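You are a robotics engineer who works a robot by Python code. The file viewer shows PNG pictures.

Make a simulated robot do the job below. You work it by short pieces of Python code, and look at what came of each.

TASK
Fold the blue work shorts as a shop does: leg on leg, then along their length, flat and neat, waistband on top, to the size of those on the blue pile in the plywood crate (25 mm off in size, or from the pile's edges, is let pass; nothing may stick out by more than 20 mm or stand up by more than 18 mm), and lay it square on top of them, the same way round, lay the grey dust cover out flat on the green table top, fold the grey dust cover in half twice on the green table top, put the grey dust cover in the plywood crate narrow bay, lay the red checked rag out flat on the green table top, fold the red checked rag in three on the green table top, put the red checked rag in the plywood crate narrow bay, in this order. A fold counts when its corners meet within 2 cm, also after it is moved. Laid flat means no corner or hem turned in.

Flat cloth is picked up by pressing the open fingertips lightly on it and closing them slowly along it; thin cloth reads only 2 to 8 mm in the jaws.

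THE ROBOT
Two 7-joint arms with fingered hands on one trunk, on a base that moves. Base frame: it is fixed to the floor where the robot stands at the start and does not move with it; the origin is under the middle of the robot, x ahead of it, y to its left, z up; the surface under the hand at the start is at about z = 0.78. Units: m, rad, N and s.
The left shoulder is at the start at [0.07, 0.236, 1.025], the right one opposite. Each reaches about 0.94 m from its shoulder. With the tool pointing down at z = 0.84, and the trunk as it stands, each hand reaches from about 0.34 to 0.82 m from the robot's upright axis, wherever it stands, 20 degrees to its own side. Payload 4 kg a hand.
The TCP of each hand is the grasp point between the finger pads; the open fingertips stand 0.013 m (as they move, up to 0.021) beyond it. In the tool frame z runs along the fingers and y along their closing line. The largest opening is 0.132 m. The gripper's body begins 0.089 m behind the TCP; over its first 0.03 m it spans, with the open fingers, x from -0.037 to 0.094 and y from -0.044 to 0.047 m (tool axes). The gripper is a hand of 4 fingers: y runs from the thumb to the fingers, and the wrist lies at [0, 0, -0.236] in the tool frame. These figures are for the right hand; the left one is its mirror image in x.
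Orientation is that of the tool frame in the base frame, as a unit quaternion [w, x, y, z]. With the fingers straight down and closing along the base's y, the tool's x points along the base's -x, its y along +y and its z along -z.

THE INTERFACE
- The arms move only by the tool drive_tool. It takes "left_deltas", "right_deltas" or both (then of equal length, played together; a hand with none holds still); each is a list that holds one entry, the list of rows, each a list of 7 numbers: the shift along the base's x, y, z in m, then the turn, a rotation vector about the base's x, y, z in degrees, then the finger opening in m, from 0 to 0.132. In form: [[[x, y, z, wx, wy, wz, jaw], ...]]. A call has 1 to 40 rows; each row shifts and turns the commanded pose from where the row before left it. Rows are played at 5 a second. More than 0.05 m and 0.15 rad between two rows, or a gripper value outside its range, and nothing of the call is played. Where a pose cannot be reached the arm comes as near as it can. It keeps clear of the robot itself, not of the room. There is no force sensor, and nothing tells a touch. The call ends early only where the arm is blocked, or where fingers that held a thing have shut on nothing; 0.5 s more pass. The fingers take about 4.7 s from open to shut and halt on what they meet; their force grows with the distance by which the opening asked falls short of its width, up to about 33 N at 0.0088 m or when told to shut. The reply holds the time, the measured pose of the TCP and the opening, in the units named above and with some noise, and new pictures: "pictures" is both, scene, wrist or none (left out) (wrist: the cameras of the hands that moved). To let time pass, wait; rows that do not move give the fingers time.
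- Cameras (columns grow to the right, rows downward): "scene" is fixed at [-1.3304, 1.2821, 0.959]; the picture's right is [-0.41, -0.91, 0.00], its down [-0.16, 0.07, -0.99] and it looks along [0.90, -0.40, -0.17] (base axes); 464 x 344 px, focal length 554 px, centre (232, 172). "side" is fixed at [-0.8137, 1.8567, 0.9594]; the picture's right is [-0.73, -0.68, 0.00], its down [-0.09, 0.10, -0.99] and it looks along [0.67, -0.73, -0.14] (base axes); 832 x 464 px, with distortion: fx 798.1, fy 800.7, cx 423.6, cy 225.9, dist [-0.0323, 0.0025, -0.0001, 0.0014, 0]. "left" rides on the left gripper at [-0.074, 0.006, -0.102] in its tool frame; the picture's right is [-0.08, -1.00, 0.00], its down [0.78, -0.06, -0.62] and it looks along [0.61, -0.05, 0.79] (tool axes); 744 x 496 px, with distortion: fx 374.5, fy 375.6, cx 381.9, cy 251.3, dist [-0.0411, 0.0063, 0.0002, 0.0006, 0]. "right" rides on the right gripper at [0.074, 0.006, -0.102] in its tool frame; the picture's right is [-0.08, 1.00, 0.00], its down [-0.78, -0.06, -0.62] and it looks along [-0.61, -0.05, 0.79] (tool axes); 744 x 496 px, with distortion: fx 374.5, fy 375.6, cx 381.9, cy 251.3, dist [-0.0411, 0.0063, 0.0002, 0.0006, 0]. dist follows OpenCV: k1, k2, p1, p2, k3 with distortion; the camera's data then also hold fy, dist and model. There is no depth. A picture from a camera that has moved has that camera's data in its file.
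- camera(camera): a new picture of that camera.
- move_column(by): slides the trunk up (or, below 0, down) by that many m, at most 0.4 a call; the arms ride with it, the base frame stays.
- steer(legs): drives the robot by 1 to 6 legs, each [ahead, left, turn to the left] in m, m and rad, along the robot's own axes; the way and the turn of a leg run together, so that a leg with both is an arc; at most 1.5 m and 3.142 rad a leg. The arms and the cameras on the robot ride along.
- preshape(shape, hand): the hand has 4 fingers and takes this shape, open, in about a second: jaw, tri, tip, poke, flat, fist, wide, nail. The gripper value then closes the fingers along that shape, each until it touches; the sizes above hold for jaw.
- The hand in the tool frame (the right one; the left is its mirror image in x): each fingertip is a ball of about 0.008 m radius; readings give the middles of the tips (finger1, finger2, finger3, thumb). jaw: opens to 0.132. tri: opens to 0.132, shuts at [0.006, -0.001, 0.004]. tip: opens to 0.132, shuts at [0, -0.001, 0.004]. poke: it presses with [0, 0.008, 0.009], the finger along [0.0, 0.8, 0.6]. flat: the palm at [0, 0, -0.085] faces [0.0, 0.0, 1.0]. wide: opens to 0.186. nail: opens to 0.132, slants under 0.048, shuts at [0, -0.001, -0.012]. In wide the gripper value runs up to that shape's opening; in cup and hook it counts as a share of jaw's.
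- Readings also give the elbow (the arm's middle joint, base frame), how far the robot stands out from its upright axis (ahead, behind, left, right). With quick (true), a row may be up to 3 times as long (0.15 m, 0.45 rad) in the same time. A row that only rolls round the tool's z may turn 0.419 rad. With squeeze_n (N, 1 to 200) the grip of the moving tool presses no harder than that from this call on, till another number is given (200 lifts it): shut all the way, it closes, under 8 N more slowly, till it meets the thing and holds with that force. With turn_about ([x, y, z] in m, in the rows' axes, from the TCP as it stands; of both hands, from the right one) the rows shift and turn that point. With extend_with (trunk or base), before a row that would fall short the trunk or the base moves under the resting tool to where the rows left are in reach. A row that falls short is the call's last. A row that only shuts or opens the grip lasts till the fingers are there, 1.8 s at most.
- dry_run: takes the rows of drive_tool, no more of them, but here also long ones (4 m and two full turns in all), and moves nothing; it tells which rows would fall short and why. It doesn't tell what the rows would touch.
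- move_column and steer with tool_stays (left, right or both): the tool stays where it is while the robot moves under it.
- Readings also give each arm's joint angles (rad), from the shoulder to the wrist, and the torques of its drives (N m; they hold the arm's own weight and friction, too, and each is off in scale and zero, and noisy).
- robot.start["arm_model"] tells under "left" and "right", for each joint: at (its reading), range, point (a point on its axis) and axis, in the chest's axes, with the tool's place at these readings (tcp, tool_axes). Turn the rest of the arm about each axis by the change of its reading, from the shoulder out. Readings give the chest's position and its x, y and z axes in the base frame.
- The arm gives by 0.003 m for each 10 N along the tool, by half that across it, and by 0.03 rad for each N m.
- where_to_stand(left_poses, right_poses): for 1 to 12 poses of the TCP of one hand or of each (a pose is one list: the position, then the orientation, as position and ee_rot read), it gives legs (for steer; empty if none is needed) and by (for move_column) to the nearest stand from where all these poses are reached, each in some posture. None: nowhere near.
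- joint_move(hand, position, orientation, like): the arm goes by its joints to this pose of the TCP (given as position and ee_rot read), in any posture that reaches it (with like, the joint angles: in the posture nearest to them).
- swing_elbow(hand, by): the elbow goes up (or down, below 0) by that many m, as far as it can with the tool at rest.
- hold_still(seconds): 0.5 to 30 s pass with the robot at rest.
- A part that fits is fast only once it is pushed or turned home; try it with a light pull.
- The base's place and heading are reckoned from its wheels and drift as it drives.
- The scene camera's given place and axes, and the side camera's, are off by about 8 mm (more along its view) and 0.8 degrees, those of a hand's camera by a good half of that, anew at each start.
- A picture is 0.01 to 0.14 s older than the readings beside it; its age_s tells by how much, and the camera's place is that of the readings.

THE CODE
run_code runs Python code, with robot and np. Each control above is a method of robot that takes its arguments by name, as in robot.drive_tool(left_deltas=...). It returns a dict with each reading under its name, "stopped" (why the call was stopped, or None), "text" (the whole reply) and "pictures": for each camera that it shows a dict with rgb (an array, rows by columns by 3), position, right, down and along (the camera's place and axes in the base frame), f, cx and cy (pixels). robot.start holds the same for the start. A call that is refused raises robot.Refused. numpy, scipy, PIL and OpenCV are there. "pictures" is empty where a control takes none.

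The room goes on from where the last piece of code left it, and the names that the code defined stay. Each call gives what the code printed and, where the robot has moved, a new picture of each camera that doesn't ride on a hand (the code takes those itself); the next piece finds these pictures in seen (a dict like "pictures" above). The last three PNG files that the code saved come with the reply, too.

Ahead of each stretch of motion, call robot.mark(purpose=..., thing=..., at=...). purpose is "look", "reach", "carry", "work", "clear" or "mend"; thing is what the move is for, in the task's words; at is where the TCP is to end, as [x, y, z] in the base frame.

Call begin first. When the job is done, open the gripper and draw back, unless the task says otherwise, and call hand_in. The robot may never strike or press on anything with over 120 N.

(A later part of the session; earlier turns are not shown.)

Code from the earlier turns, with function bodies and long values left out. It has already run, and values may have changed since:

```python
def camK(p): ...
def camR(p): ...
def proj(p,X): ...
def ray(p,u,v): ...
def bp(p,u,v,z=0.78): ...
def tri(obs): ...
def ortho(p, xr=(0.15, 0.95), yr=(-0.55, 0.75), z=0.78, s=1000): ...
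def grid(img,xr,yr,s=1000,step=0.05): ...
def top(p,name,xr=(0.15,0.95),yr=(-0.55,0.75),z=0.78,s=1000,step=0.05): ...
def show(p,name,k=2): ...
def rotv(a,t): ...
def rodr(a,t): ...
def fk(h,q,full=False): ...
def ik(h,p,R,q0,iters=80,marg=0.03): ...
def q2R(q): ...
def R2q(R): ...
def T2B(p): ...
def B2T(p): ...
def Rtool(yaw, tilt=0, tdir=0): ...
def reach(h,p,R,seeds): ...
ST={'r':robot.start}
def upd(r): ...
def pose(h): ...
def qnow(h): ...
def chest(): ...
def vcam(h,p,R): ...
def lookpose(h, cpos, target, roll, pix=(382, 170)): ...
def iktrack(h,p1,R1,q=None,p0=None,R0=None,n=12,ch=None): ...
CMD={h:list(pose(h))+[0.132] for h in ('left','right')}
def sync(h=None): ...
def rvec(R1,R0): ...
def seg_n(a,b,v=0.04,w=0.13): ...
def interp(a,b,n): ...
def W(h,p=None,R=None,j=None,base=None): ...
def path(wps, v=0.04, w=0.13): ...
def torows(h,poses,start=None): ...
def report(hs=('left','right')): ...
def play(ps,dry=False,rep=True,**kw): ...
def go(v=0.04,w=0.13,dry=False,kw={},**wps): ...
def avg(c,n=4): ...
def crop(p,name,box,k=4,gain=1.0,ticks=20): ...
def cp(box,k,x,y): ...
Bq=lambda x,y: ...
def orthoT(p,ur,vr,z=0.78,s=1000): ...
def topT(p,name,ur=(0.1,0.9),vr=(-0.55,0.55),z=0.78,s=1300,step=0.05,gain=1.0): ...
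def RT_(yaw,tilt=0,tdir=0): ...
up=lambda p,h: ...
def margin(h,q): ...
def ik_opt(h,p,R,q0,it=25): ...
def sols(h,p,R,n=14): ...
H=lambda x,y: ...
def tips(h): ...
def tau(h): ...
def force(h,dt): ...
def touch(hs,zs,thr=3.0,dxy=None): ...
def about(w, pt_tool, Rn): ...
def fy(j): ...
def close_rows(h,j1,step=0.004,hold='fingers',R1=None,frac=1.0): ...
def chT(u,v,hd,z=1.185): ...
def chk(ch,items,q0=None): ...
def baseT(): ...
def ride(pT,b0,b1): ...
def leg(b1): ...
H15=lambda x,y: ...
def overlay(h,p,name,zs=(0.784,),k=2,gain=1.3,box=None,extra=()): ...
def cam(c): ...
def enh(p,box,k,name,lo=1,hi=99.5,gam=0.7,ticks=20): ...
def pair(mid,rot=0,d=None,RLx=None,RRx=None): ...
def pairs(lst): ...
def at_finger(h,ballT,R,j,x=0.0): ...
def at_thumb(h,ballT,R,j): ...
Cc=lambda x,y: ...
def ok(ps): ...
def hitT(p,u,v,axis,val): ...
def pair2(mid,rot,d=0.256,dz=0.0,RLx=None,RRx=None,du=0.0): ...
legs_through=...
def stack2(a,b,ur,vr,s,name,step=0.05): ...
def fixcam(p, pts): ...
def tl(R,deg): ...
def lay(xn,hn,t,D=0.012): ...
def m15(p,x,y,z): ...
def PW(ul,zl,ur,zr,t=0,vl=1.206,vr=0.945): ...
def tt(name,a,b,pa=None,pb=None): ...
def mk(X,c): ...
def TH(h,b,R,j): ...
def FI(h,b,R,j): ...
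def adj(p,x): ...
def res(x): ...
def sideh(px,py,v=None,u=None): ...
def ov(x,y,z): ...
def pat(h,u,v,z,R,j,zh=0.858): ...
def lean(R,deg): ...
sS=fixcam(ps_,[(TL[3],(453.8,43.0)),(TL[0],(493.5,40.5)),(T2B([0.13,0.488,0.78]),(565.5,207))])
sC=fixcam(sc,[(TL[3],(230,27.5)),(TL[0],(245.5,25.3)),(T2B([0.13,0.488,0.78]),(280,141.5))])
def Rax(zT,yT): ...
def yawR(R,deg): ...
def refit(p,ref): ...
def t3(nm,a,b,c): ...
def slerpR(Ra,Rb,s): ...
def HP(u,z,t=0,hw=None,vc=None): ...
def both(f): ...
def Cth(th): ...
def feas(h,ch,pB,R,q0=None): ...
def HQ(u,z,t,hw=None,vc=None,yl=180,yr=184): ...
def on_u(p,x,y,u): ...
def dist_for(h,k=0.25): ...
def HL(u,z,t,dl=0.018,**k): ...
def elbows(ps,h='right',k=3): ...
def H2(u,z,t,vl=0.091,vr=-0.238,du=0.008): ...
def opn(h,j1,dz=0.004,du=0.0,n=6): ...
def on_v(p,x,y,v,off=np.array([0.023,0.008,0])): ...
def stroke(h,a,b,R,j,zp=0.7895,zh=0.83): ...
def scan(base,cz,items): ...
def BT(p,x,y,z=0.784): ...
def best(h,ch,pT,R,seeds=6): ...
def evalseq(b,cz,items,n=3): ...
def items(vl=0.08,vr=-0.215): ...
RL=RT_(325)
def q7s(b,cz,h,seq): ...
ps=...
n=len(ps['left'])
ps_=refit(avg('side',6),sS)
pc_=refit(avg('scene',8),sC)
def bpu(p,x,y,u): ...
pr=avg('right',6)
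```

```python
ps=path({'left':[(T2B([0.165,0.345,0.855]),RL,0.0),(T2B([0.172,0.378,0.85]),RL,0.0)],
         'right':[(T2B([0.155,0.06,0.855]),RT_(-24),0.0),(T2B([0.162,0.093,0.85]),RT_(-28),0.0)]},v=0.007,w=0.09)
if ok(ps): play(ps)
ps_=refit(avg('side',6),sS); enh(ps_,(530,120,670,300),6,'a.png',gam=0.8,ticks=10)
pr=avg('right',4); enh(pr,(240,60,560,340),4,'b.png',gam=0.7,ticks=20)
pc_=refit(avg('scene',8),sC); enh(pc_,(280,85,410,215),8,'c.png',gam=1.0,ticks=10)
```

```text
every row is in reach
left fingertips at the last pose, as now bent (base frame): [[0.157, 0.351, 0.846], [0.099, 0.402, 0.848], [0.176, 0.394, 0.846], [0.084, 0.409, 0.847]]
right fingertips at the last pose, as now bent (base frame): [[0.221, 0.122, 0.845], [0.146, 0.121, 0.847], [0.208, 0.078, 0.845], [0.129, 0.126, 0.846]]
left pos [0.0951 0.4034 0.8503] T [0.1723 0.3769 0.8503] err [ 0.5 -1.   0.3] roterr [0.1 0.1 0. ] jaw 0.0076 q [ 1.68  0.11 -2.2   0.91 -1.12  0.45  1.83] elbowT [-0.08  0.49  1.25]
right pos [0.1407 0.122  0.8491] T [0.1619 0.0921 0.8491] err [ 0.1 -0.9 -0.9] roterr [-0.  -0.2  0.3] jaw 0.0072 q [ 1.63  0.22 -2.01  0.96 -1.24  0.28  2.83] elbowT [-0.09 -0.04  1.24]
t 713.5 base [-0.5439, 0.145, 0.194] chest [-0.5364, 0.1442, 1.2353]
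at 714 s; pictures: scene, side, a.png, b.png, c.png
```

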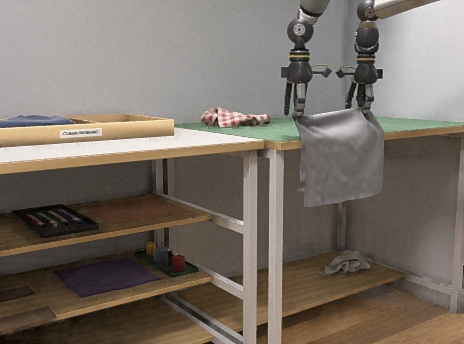

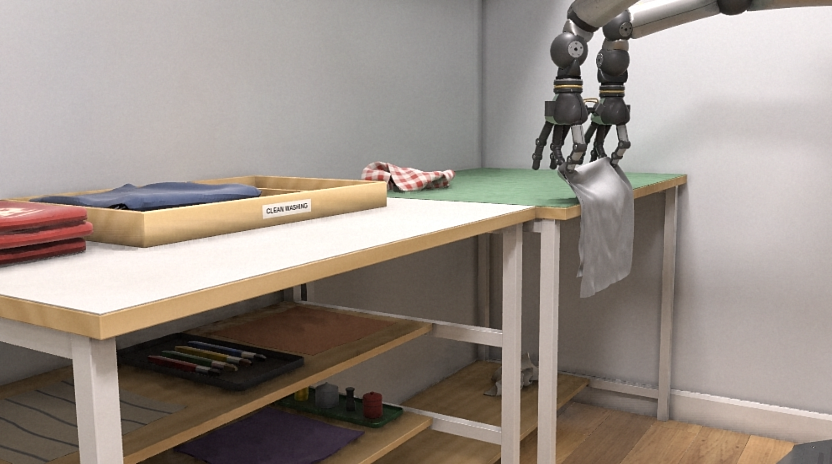

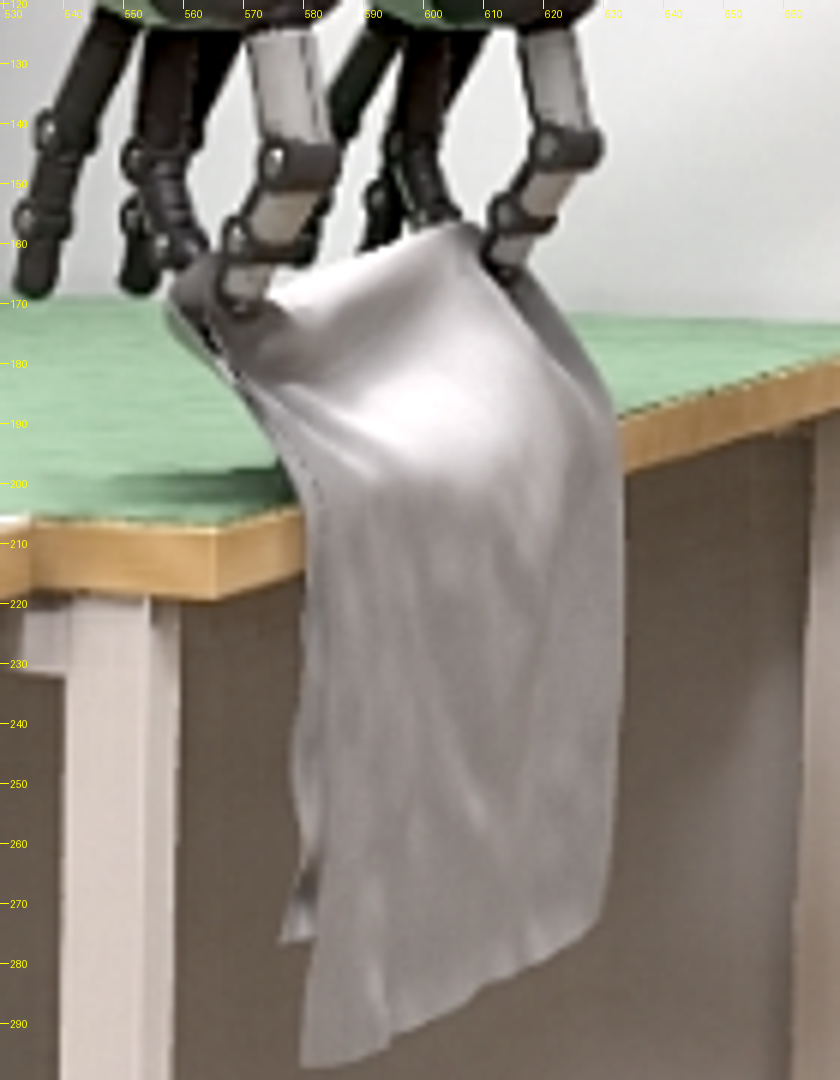

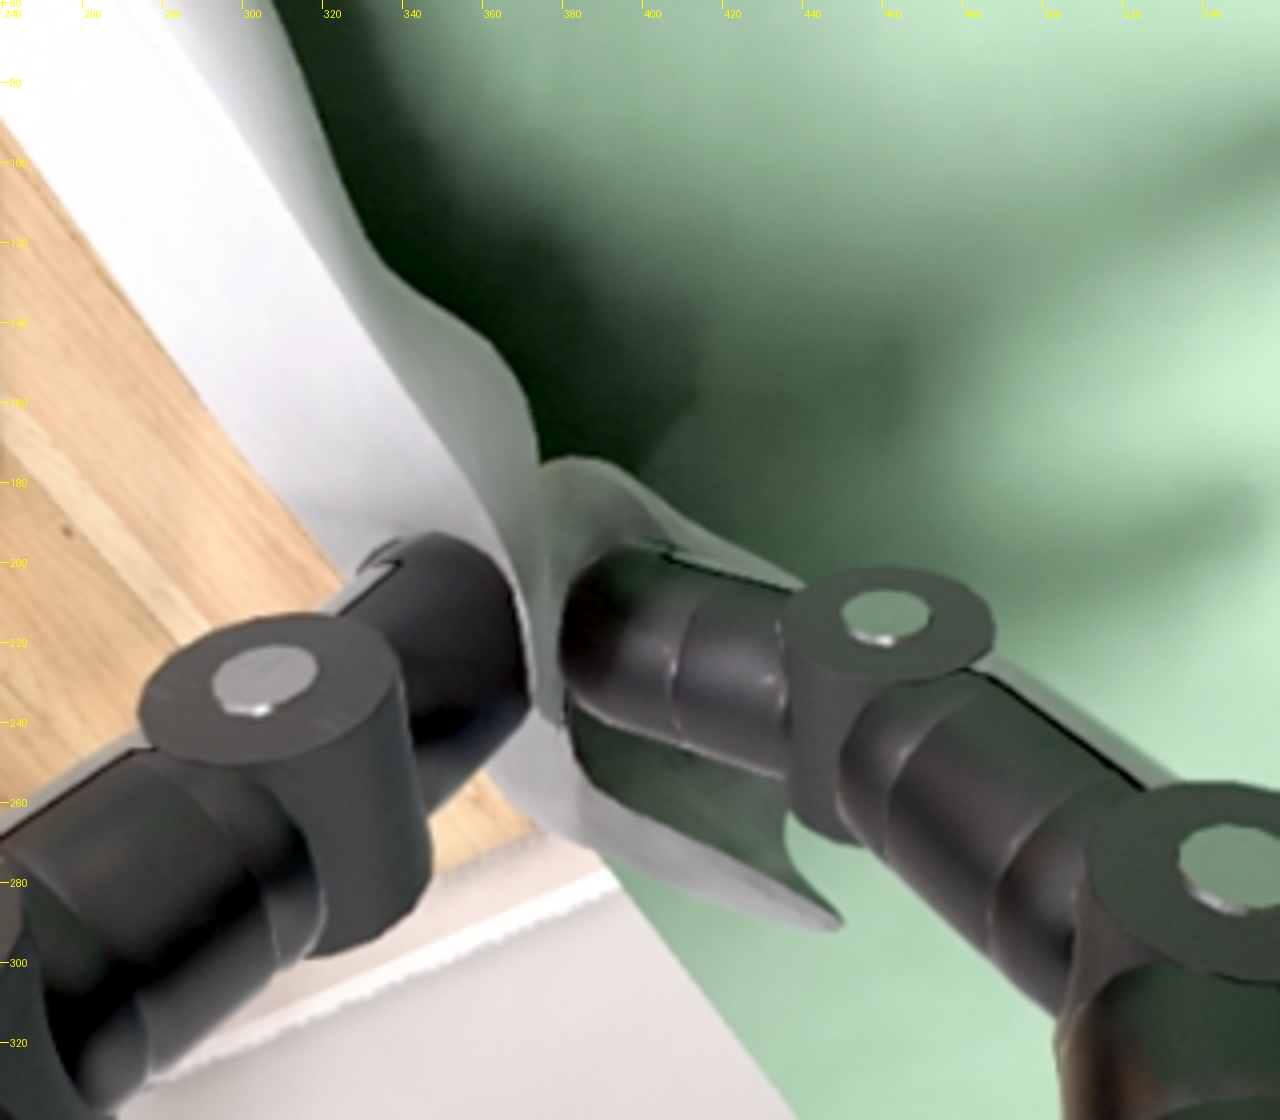

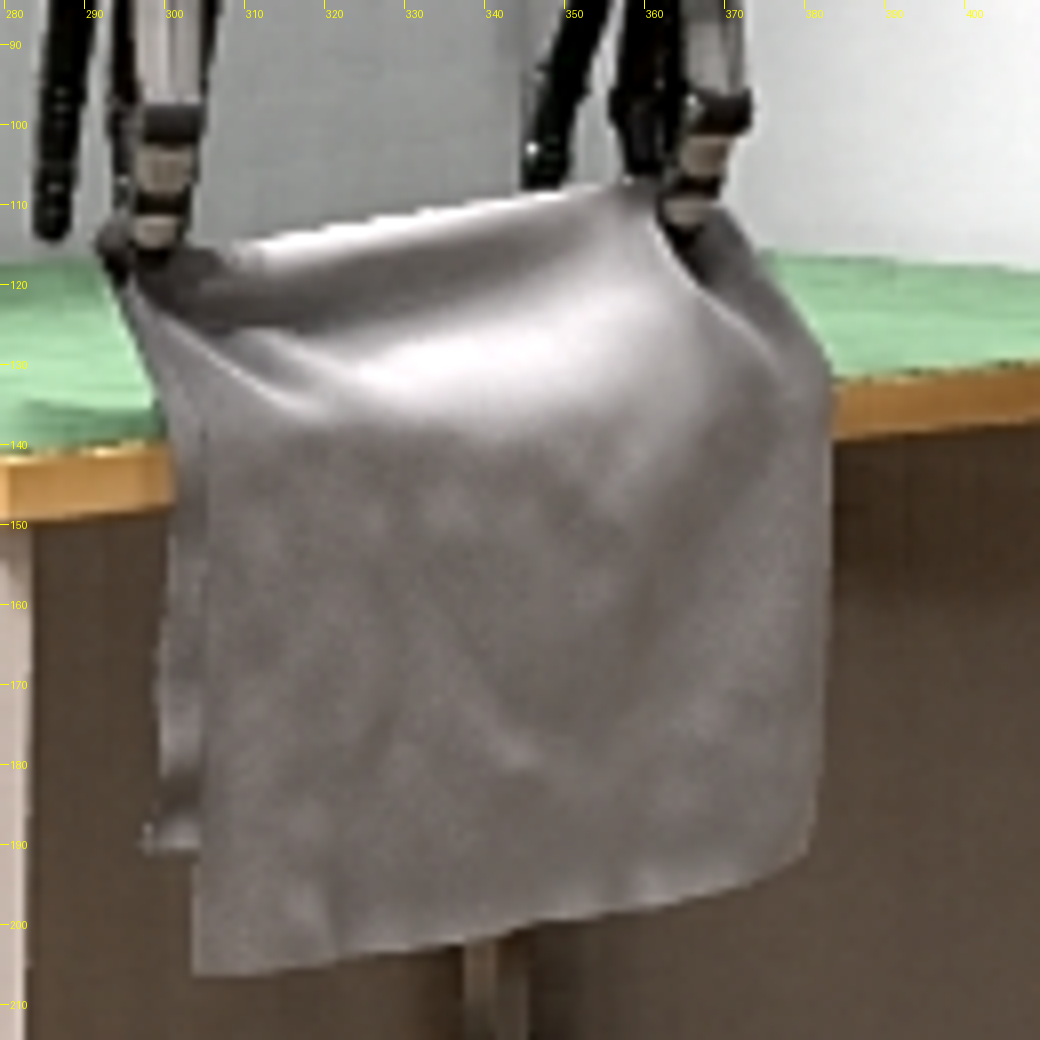

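```python
robot.mark(purpose='mend',thing='grey dust cover',at=list(map(float,T2B([0.385,0.09,0.805]))))
r=upd(robot.steer(legs=legs_through([(-0.30,0.25,0)]))); print(r.get('stopped'),baseT()); sync(); CMD['left'][2]=0.0; CMD['right'][2]=0.0
ps=path({'left':[(T2B([0.385,0.378,0.808]),RL,0.0)],'right':[(T2B([0.372,0.093,0.808]),RT_(-28),0.0)]},v=0.01,w=0.09)
if ok(ps): play(ps)
ps_=refit(avg('side',6),sS); enh(ps_,(440,140,660,250),6,'a.png',gam=0.8,ticks=10)
pr=avg('right',3); enh(pr,(0,0,744,496),2,'b.png',gam=0.7,ticks=40)
pc_=refit(avg('scene',8),sC); enh(pc_,(230,95,400,175),8,'c.png',gam=1.0,ticks=10)
```

```text
None (np.float64(-0.30037564616096246), np.float64(0.25030979044652707), np.float64(-0.25412221914827704))
every row is in reach
left fingertips at the last pose, as now bent (base frame): [[0.365, 0.393, 0.805], [0.308, 0.444, 0.807], [0.384, 0.435, 0.805], [0.292, 0.45, 0.806]]
right fingertips at the last pose, as now bent (base frame): [[0.427, 0.164, 0.805], [0.352, 0.163, 0.807], [0.414, 0.12, 0.805], [0.335, 0.168, 0.806]]
left pos [0.3037 0.4454 0.8087] T [0.3851 0.3773 0.8087] err [ 0.2 -0.7  0.7] roterr [ 0.1  0.1 -0.1] jaw 0.0076 q [ 1.55  0.   -2.24  0.63 -1.12  0.51  1.72] elbowT [0.11 0.46 1.21]
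right pos [0.3471 0.1647 0.8086] T [0.3726 0.0935 0.8086] err [0.5 0.6 0.6] roterr [0.  0.  0.2] jaw 0.0072 q [ 1.54  0.12 -2.07  0.74 -1.19  0.34  2.74] elbowT [ 0.11 -0.    1.21]
t 718.2 base [-0.3523, 0.1842, 0.191] chest [-0.3444, 0.1867, 1.2354]
at 718 s; pictures: scene, side, a.png, b.png, c.png
```

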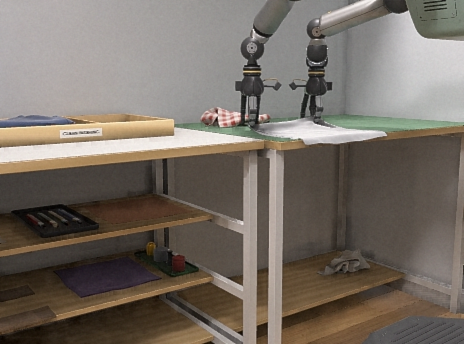

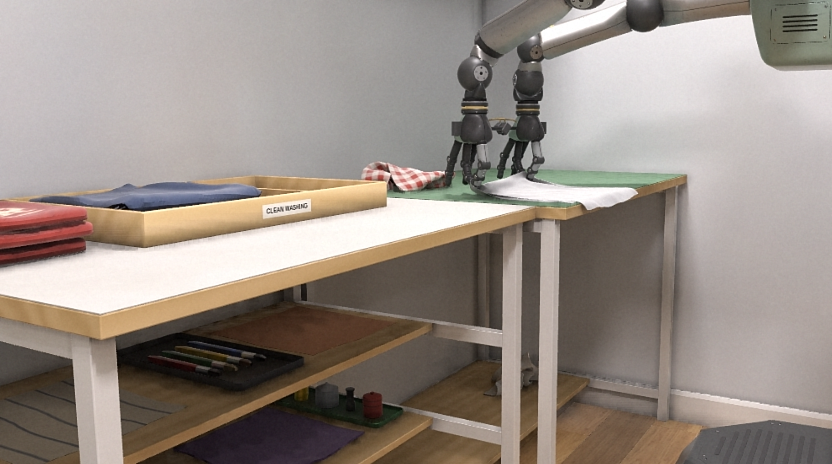

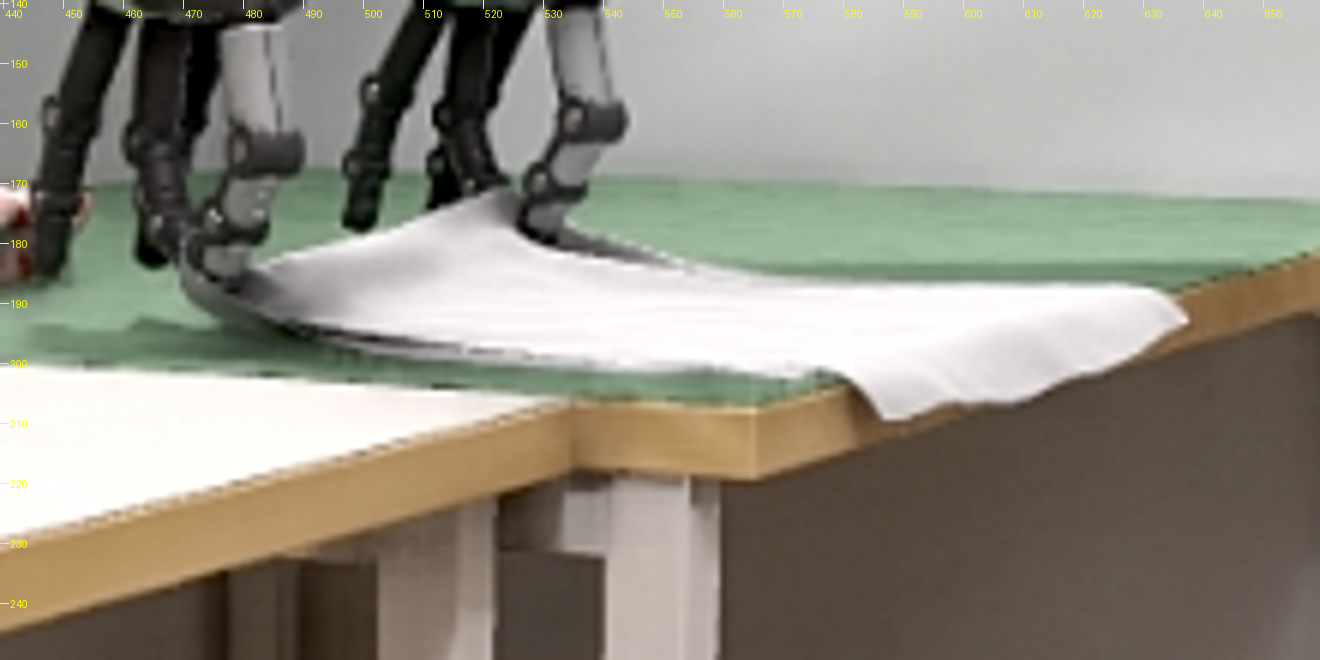

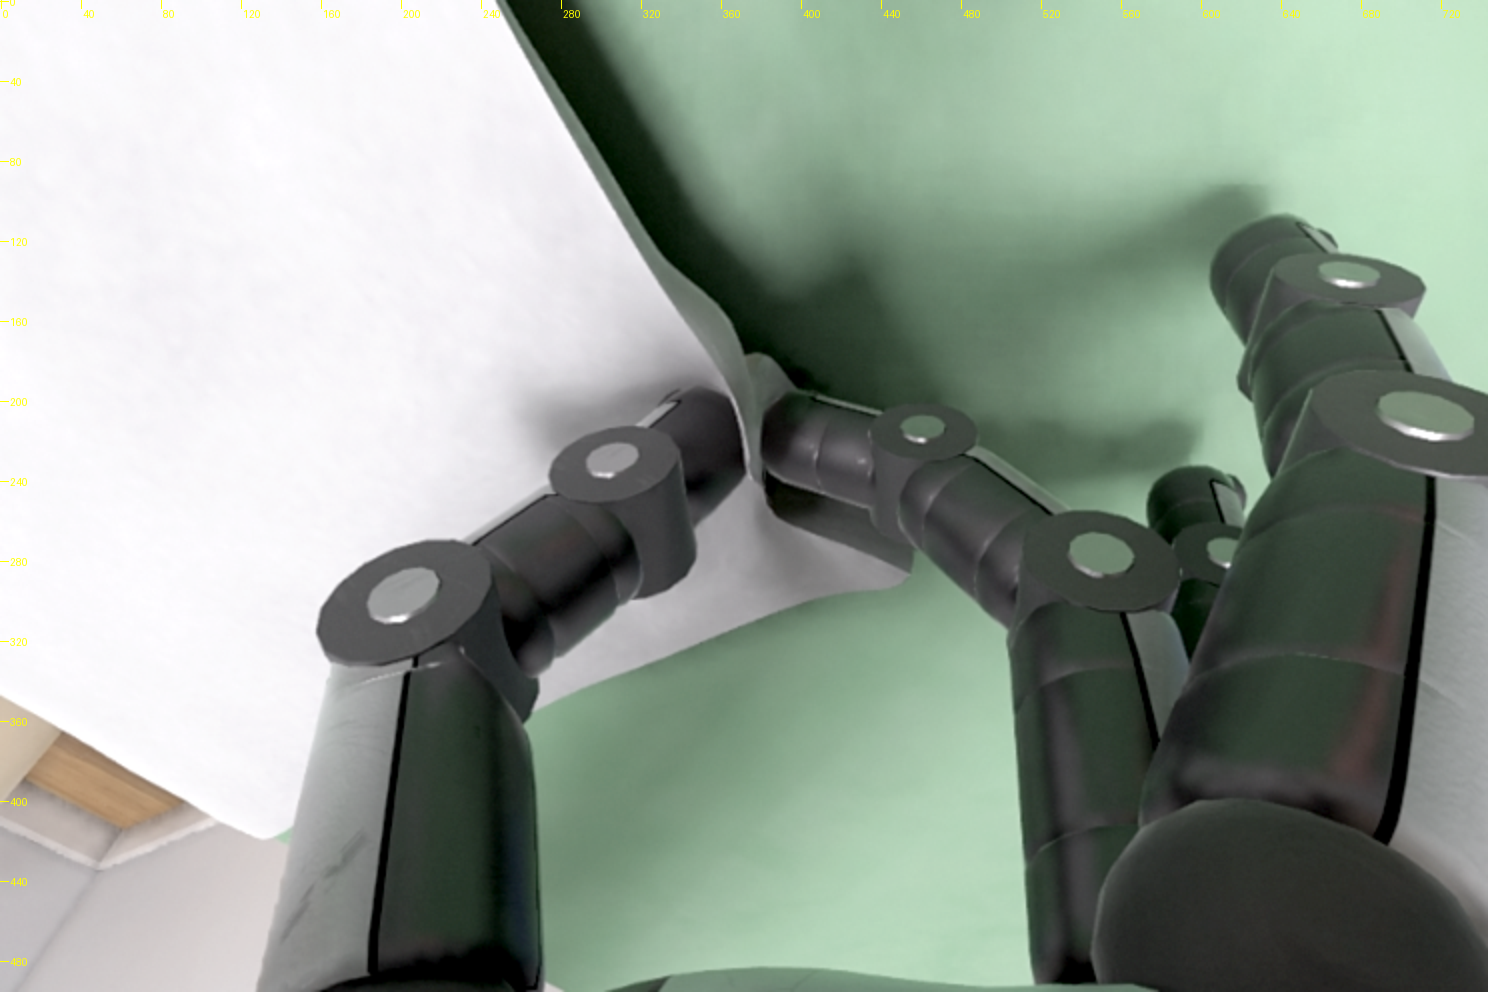

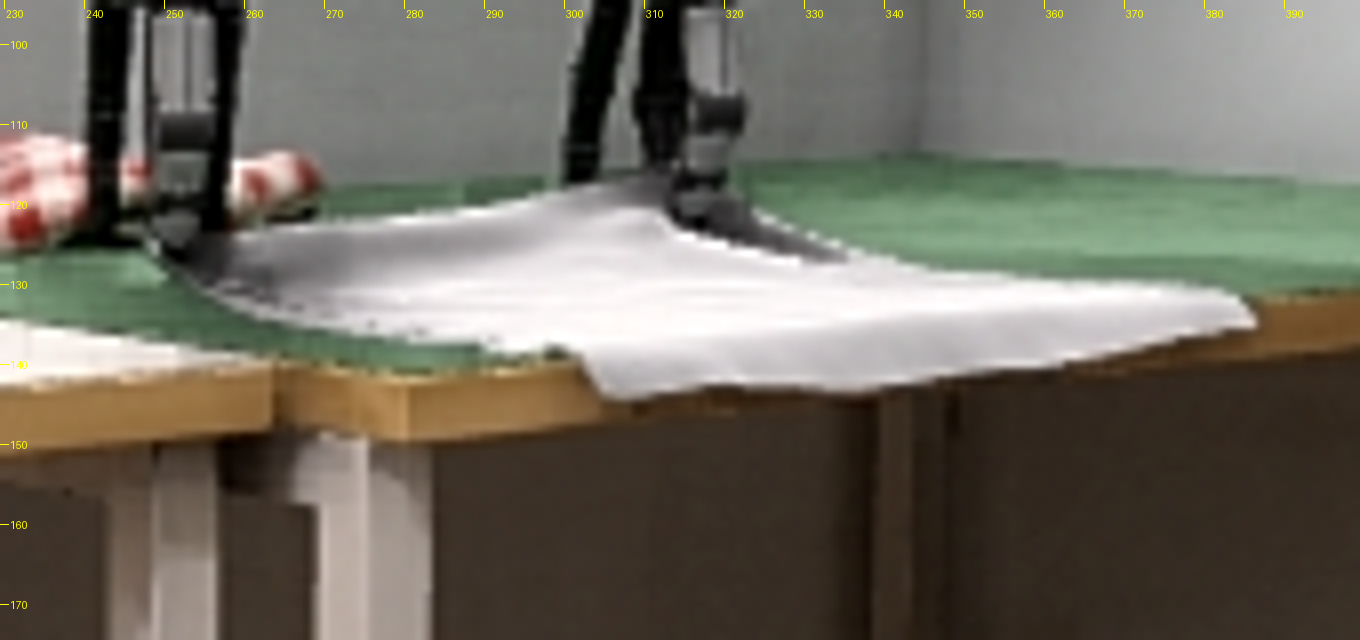

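```python
robot.mark(purpose='mend',thing='grey dust cover',at=list(map(float,T2B([0.10,0.04,0.85]))))
Rp=RT_(180,25,0)
a={h:close_rows(h,0.04,0.007,hold='thumb') for h in ['left','right']}
keep={h:list(CMD[h]) for h in CMD}
for h in a: CMD[h]=list(a[h][-1])
ps=path({'left':[(a['left'][-1][0]+[0,0,0.05],RL,0.055),(T2B([0.30,0.38,0.89]),RT_(270),0.08),(T2B([0.19,0.378,0.88]),RT_(215,8,0),0.1),(T2B([0.11,0.375,0.865]),Rp,0.1)],
         'right':[(a['right'][-1][0]+[0,0,0.05],RT_(-20),0.055),(T2B([0.30,0.07,0.89]),RT_(60),0.08),(T2B([0.19,0.05,0.88]),RT_(135,8,0),0.1),(T2B([0.10,0.045,0.865]),Rp,0.1)]},v=0.02,w=0.145)
for h in a: CMD[h]=keep[h]; ps[h]=a[h]+ps[h]
print(len(ps['left']),elbows(ps))
if elbows(ps).min()>-0.44 and ok(ps): play(ps)
pl=avg('left',3); pr=avg('right',3)
enh(pl,(0,0,744,496),2,'a.png',gam=0.8,ticks=40); enh(pr,(0,0,744,496),2,'b.png',gam=0.8,ticks=40)
```

```text
35 [ 0.016  0.033  0.012 -0.035 -0.065 -0.089 -0.114 -0.141 -0.168 -0.19  -0.2   -0.206]
every row is in reach
left fingertips at the last pose, as now bent (base frame): [[-0.037, 0.397, 0.829], [0.031, 0.387, 0.862], [-0.028, 0.352, 0.829], [0.047, 0.391, 0.868]]
right fingertips at the last pose, as now bent (base frame): [[0.027, 0.027, 0.83], [0.085, 0.063, 0.861], [0.017, 0.072, 0.829], [0.101, 0.066, 0.868]]
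left pos [0.0346 0.3887 0.865 ] T [0.1101 0.3744 0.865 ] err [ 0.2 -0.6  0. ] roterr [-0.1  0.1 -0. ] jaw 0.0983 q [ 1.86  0.36 -2.21  2.4  -1.17 -0.6   0.39] elbowT [0.09 0.58 1.31]
right pos [0.0895 0.0637 0.866 ] T [0.1002 0.0449 0.866 ] err [ 0.3 -0.   1. ] roterr [-0.1  0.1 -0. ] jaw 0.1001 q [ 1.79  0.76 -2.18  2.49 -1.18 -0.7   0.06] elbowT [ 0.03 -0.21  1.27]
t 726.4 base [-0.3523, 0.1842, 0.191] chest [-0.3461, 0.1856, 1.2345]
at 726 s; pictures: scene, side, a.png, b.png
```

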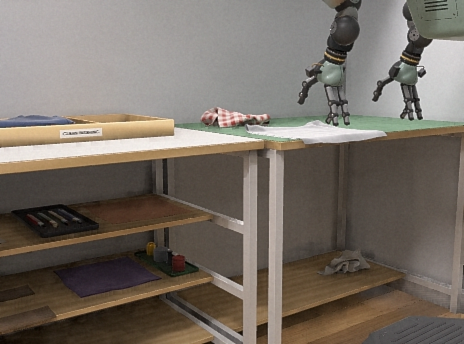

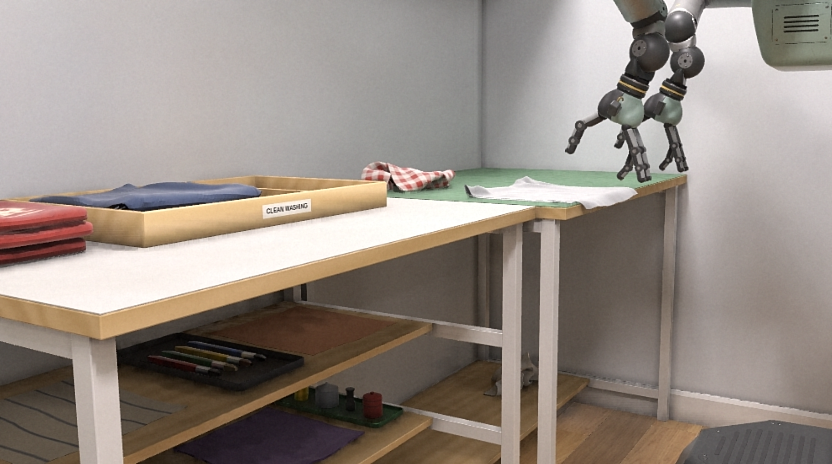

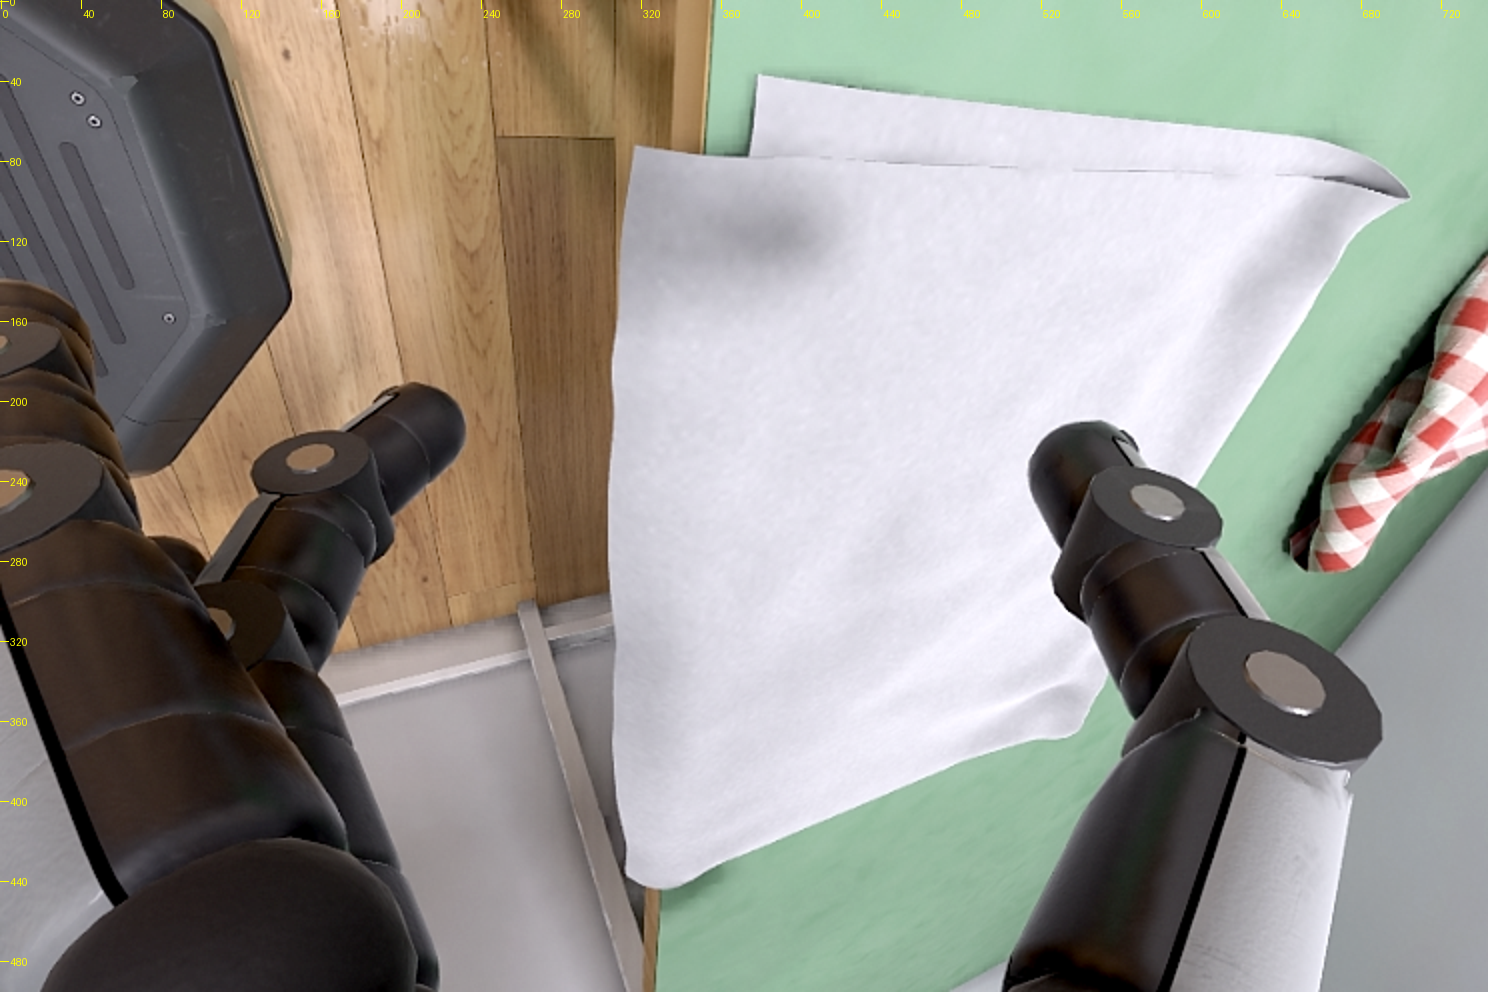

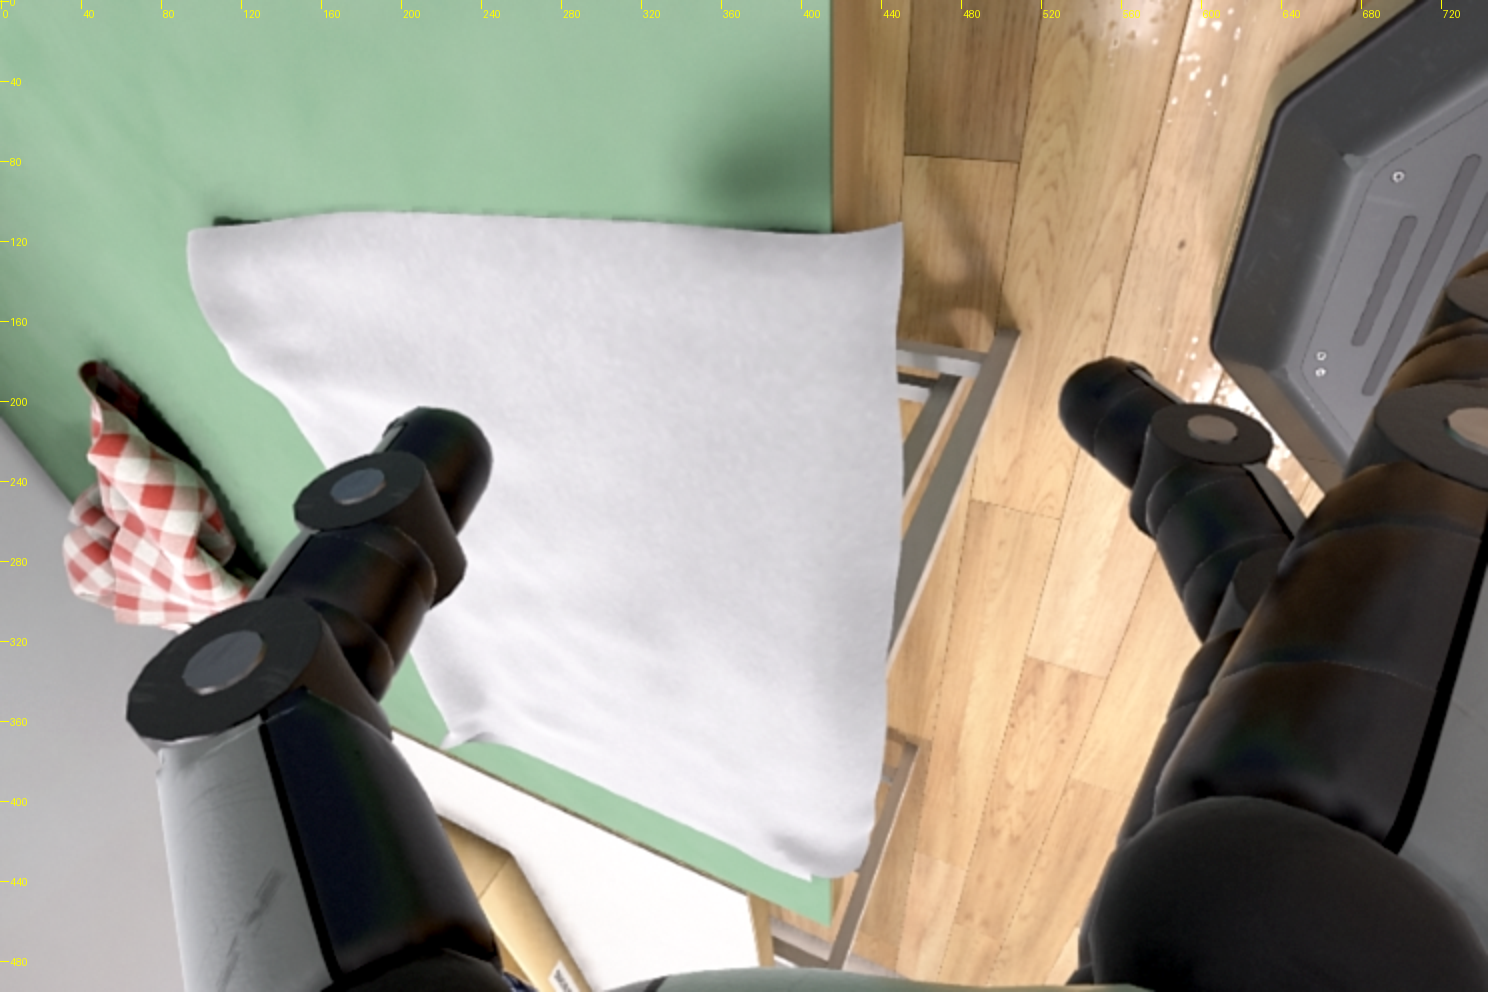

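```python
ps_=refit(avg('side',8),sS); enh(ps_,(560,170,660,225),12,'a.png',gam=0.8,ticks=10)
print('edge L',[BT(pl,*q,0.78).tolist() for q in [(356,2),(352,70)]],BT(pl,330,450,0.78))
print('edge R',[BT(pr,*q,0.78).tolist() for q in [(415,2),(415,110)]],BT(pr,415,450,0.78))
for z in [0.775,0.765,0.755]: print(z,'cL',BT(pl,318,73,z),'cR',BT(pr,451,111,z))
tt('cL',(318,73),(427,436)); tt('cR',(313,438),(451,111))
print('bot corner',BT(pl,379,37,0.782))
```

```text
edge L [[0.133, 0.433, 0.78], [0.132, 0.406, 0.78]] [0.118 0.027 0.78 ]
edge R [[0.119, -0.011, 0.78], [0.121, 0.035, 0.78]] [0.13  0.417 0.78 ]
0.775 cL [0.117 0.404 0.775] cR [0.104 0.036 0.775]
0.765 cL [0.12  0.401 0.765] cR [0.106 0.04  0.765]
0.755 cL [0.123 0.399 0.755] cR [0.109 0.043 0.755]
cL [0.12  0.402 0.766] [array([0.3, 0. ]), array([0.1, 0. ])]
cR [0.105 0.039 0.766] [array([ 1.1, -0.1]), array([ 2.2, -0. ])]
bot corner [0.144 0.42  0.782]
at 726 s; pictures: a.png
```

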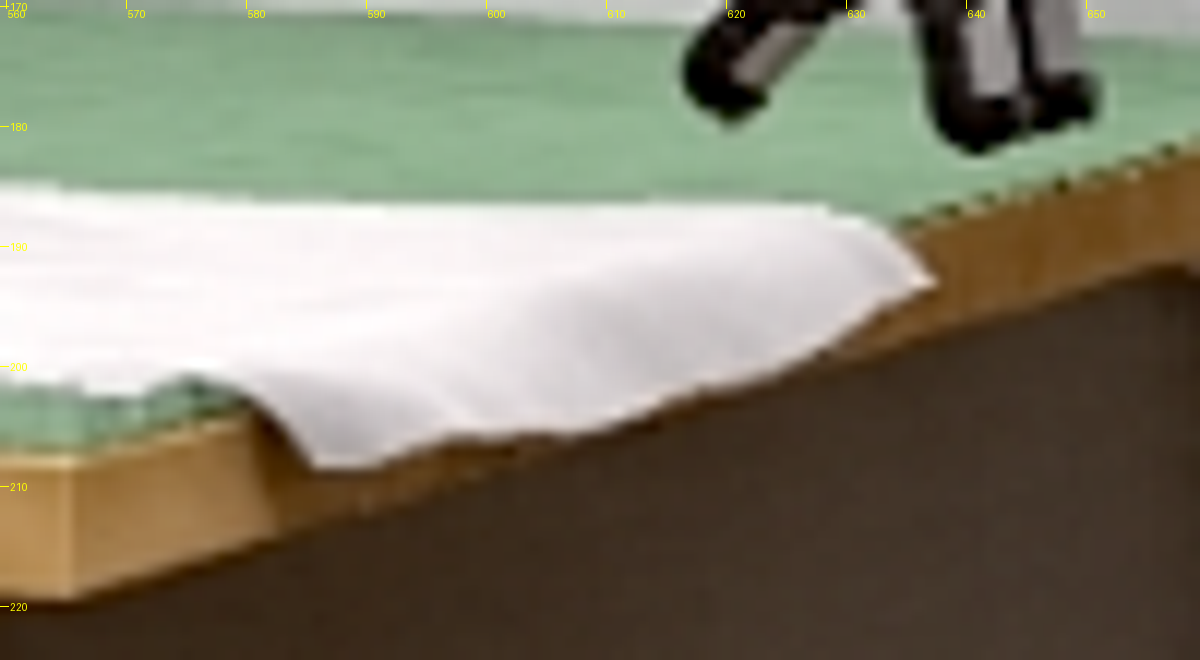

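```python
Rp=RT_(180,40,0); cz=ST['r']['chest position'][2]
for b in [(-0.38,0.23,0),(-0.42,0.23,0),(-0.46,0.23,0)]:
  for c in [cz]:
    f=lambda v,u:[([u+0.06,v,0.865],RT_(180,25,0)),([u-0.01,v,0.78],Rp),([u+0.025,v,0.775],Rp),([u,v,0.80],Rp),([u,v,0.95],RT_(180,25,0)),([u-0.03,v,1.15],RT_(180,20,0))]
    scan(b,c,{'left':f(0.39,0.12),'right':f(0.05,0.11)})
```

```text
(-0.38, 0.23, 0) 1.2345 
    l ['0.000/0.41', '0.000/0.38', '0.000/0.48', '0.000/0.37', '0.000/0.26', '0.000/0.25']
    r ['0.000/0.41/-0.20', '0.000/0.34/-0.26', '0.000/0.44/-0.26', '0.000/0.33/-0.27', '0.000/0.21/-0.21', '0.000/0.23/-0.21']
(-0.42, 0.23, 0) 1.2345 
    l ['0.000/0.44', '0.000/0.49', '0.000/0.59', '0.000/0.48', '0.000/0.35', '0.000/0.27']
    r ['0.000/0.43/-0.19', '0.000/0.44/-0.25', '0.000/0.55/-0.25', '0.000/0.44/-0.26', '0.000/0.34/-0.20', '0.000/0.25/-0.20']
(-0.46, 0.23, 0) 1.2345 
    l ['0.000/0.45', '0.000/0.60', '0.000/0.72', '0.000/0.60', '0.000/0.37', '0.000/0.29']
    r ['0.000/0.45/-0.18', '0.000/0.56/-0.24', '0.000/0.67/-0.23', '0.000/0.55/-0.24', '0.000/0.36/-0.20', '0.000/0.27/-0.18']
at 726 s; pictures: none, as the robot has not moved
```

```python
robot.mark(purpose='reach',thing='grey dust cover',at=list(map(float,T2B([0.11,0.05,0.78]))))
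r=upd(robot.steer(legs=legs_through([(-0.39,0.23,0)]))); print(r.get('stopped'),baseT()); sync(); CMD['left'][2]=0.1; CMD['right'][2]=0.1
j=0.058
ps=path({'left':[FI('left',[0.055,0.391,0.785],Rp,0.07),FI('left',[0.088,0.391,0.752],Rp,j)],'right':[FI('right',[0.045,0.050,0.785],Rp,0.07),FI('right',[0.077,0.050,0.752],Rp,j)]},v=[0.015,0.01],w=0.08)
if elbows(ps).min()>-0.44 and ok(ps): play(ps)
for h in ['left','right']: print(h,np.round([B2T(t) for t in tips(h)],4).tolist())
pl=avg('left',3); pr=avg('right',3)
enh(pl,(150,0,600,400),3,'a.png',gam=0.8,ticks=20); enh(pr,(150,0,600,400),3,'b.png',gam=0.8,ticks=20)
```

```text
None (np.float64(-0.3894479284621048), np.float64(0.22915302969102394), np.float64(0.021169584473350156))
every row is in reach
left fingertips at the last pose, as now bent (base frame): [[-0.055, 0.411, 0.723], [-0.006, 0.397, 0.738], [-0.047, 0.366, 0.723], [0.082, 0.415, 0.815]]
right fingertips at the last pose, as now bent (base frame): [[0.01, 0.03, 0.722], [0.051, 0.062, 0.738], [0.002, 0.075, 0.723], [0.137, 0.079, 0.814]]
left pos [0.0339 0.406  0.7787] T [0.1128 0.3915 0.7787] err [-0.   0.5 -0.6] roterr [-0.3  0.   0.2] jaw 0.0549 q [ 1.47  0.64 -2.22  2.1  -0.68 -1.08 -0.42] elbowT [-0.03  0.65  1.19]
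right pos [0.0906 0.0698 0.7794] T [0.1025 0.0507 0.7794] err [0.6 0.8 0.1] roterr [-0.   0.2 -0.2] jaw 0.058 q [ 1.46  0.72 -2.23  2.14 -0.6  -1.1  -0.53] elbowT [-0.05 -0.22  1.19]
t 730.9 base [-0.427, 0.143, 0.2] chest [-0.4264, 0.1491, 1.2353]
left [[0.0281, 0.4139, 0.7213], [0.0893, 0.3912, 0.752], [0.0308, 0.3678, 0.7214], [0.1447, 0.3921, 0.8002]]
right [[0.0165, 0.0279, 0.7226], [0.0776, 0.0513, 0.753], [0.0164, 0.0736, 0.7237], [0.1354, 0.0506, 0.8013]]
at 731 s; pictures: scene, side, a.png, b.png
```

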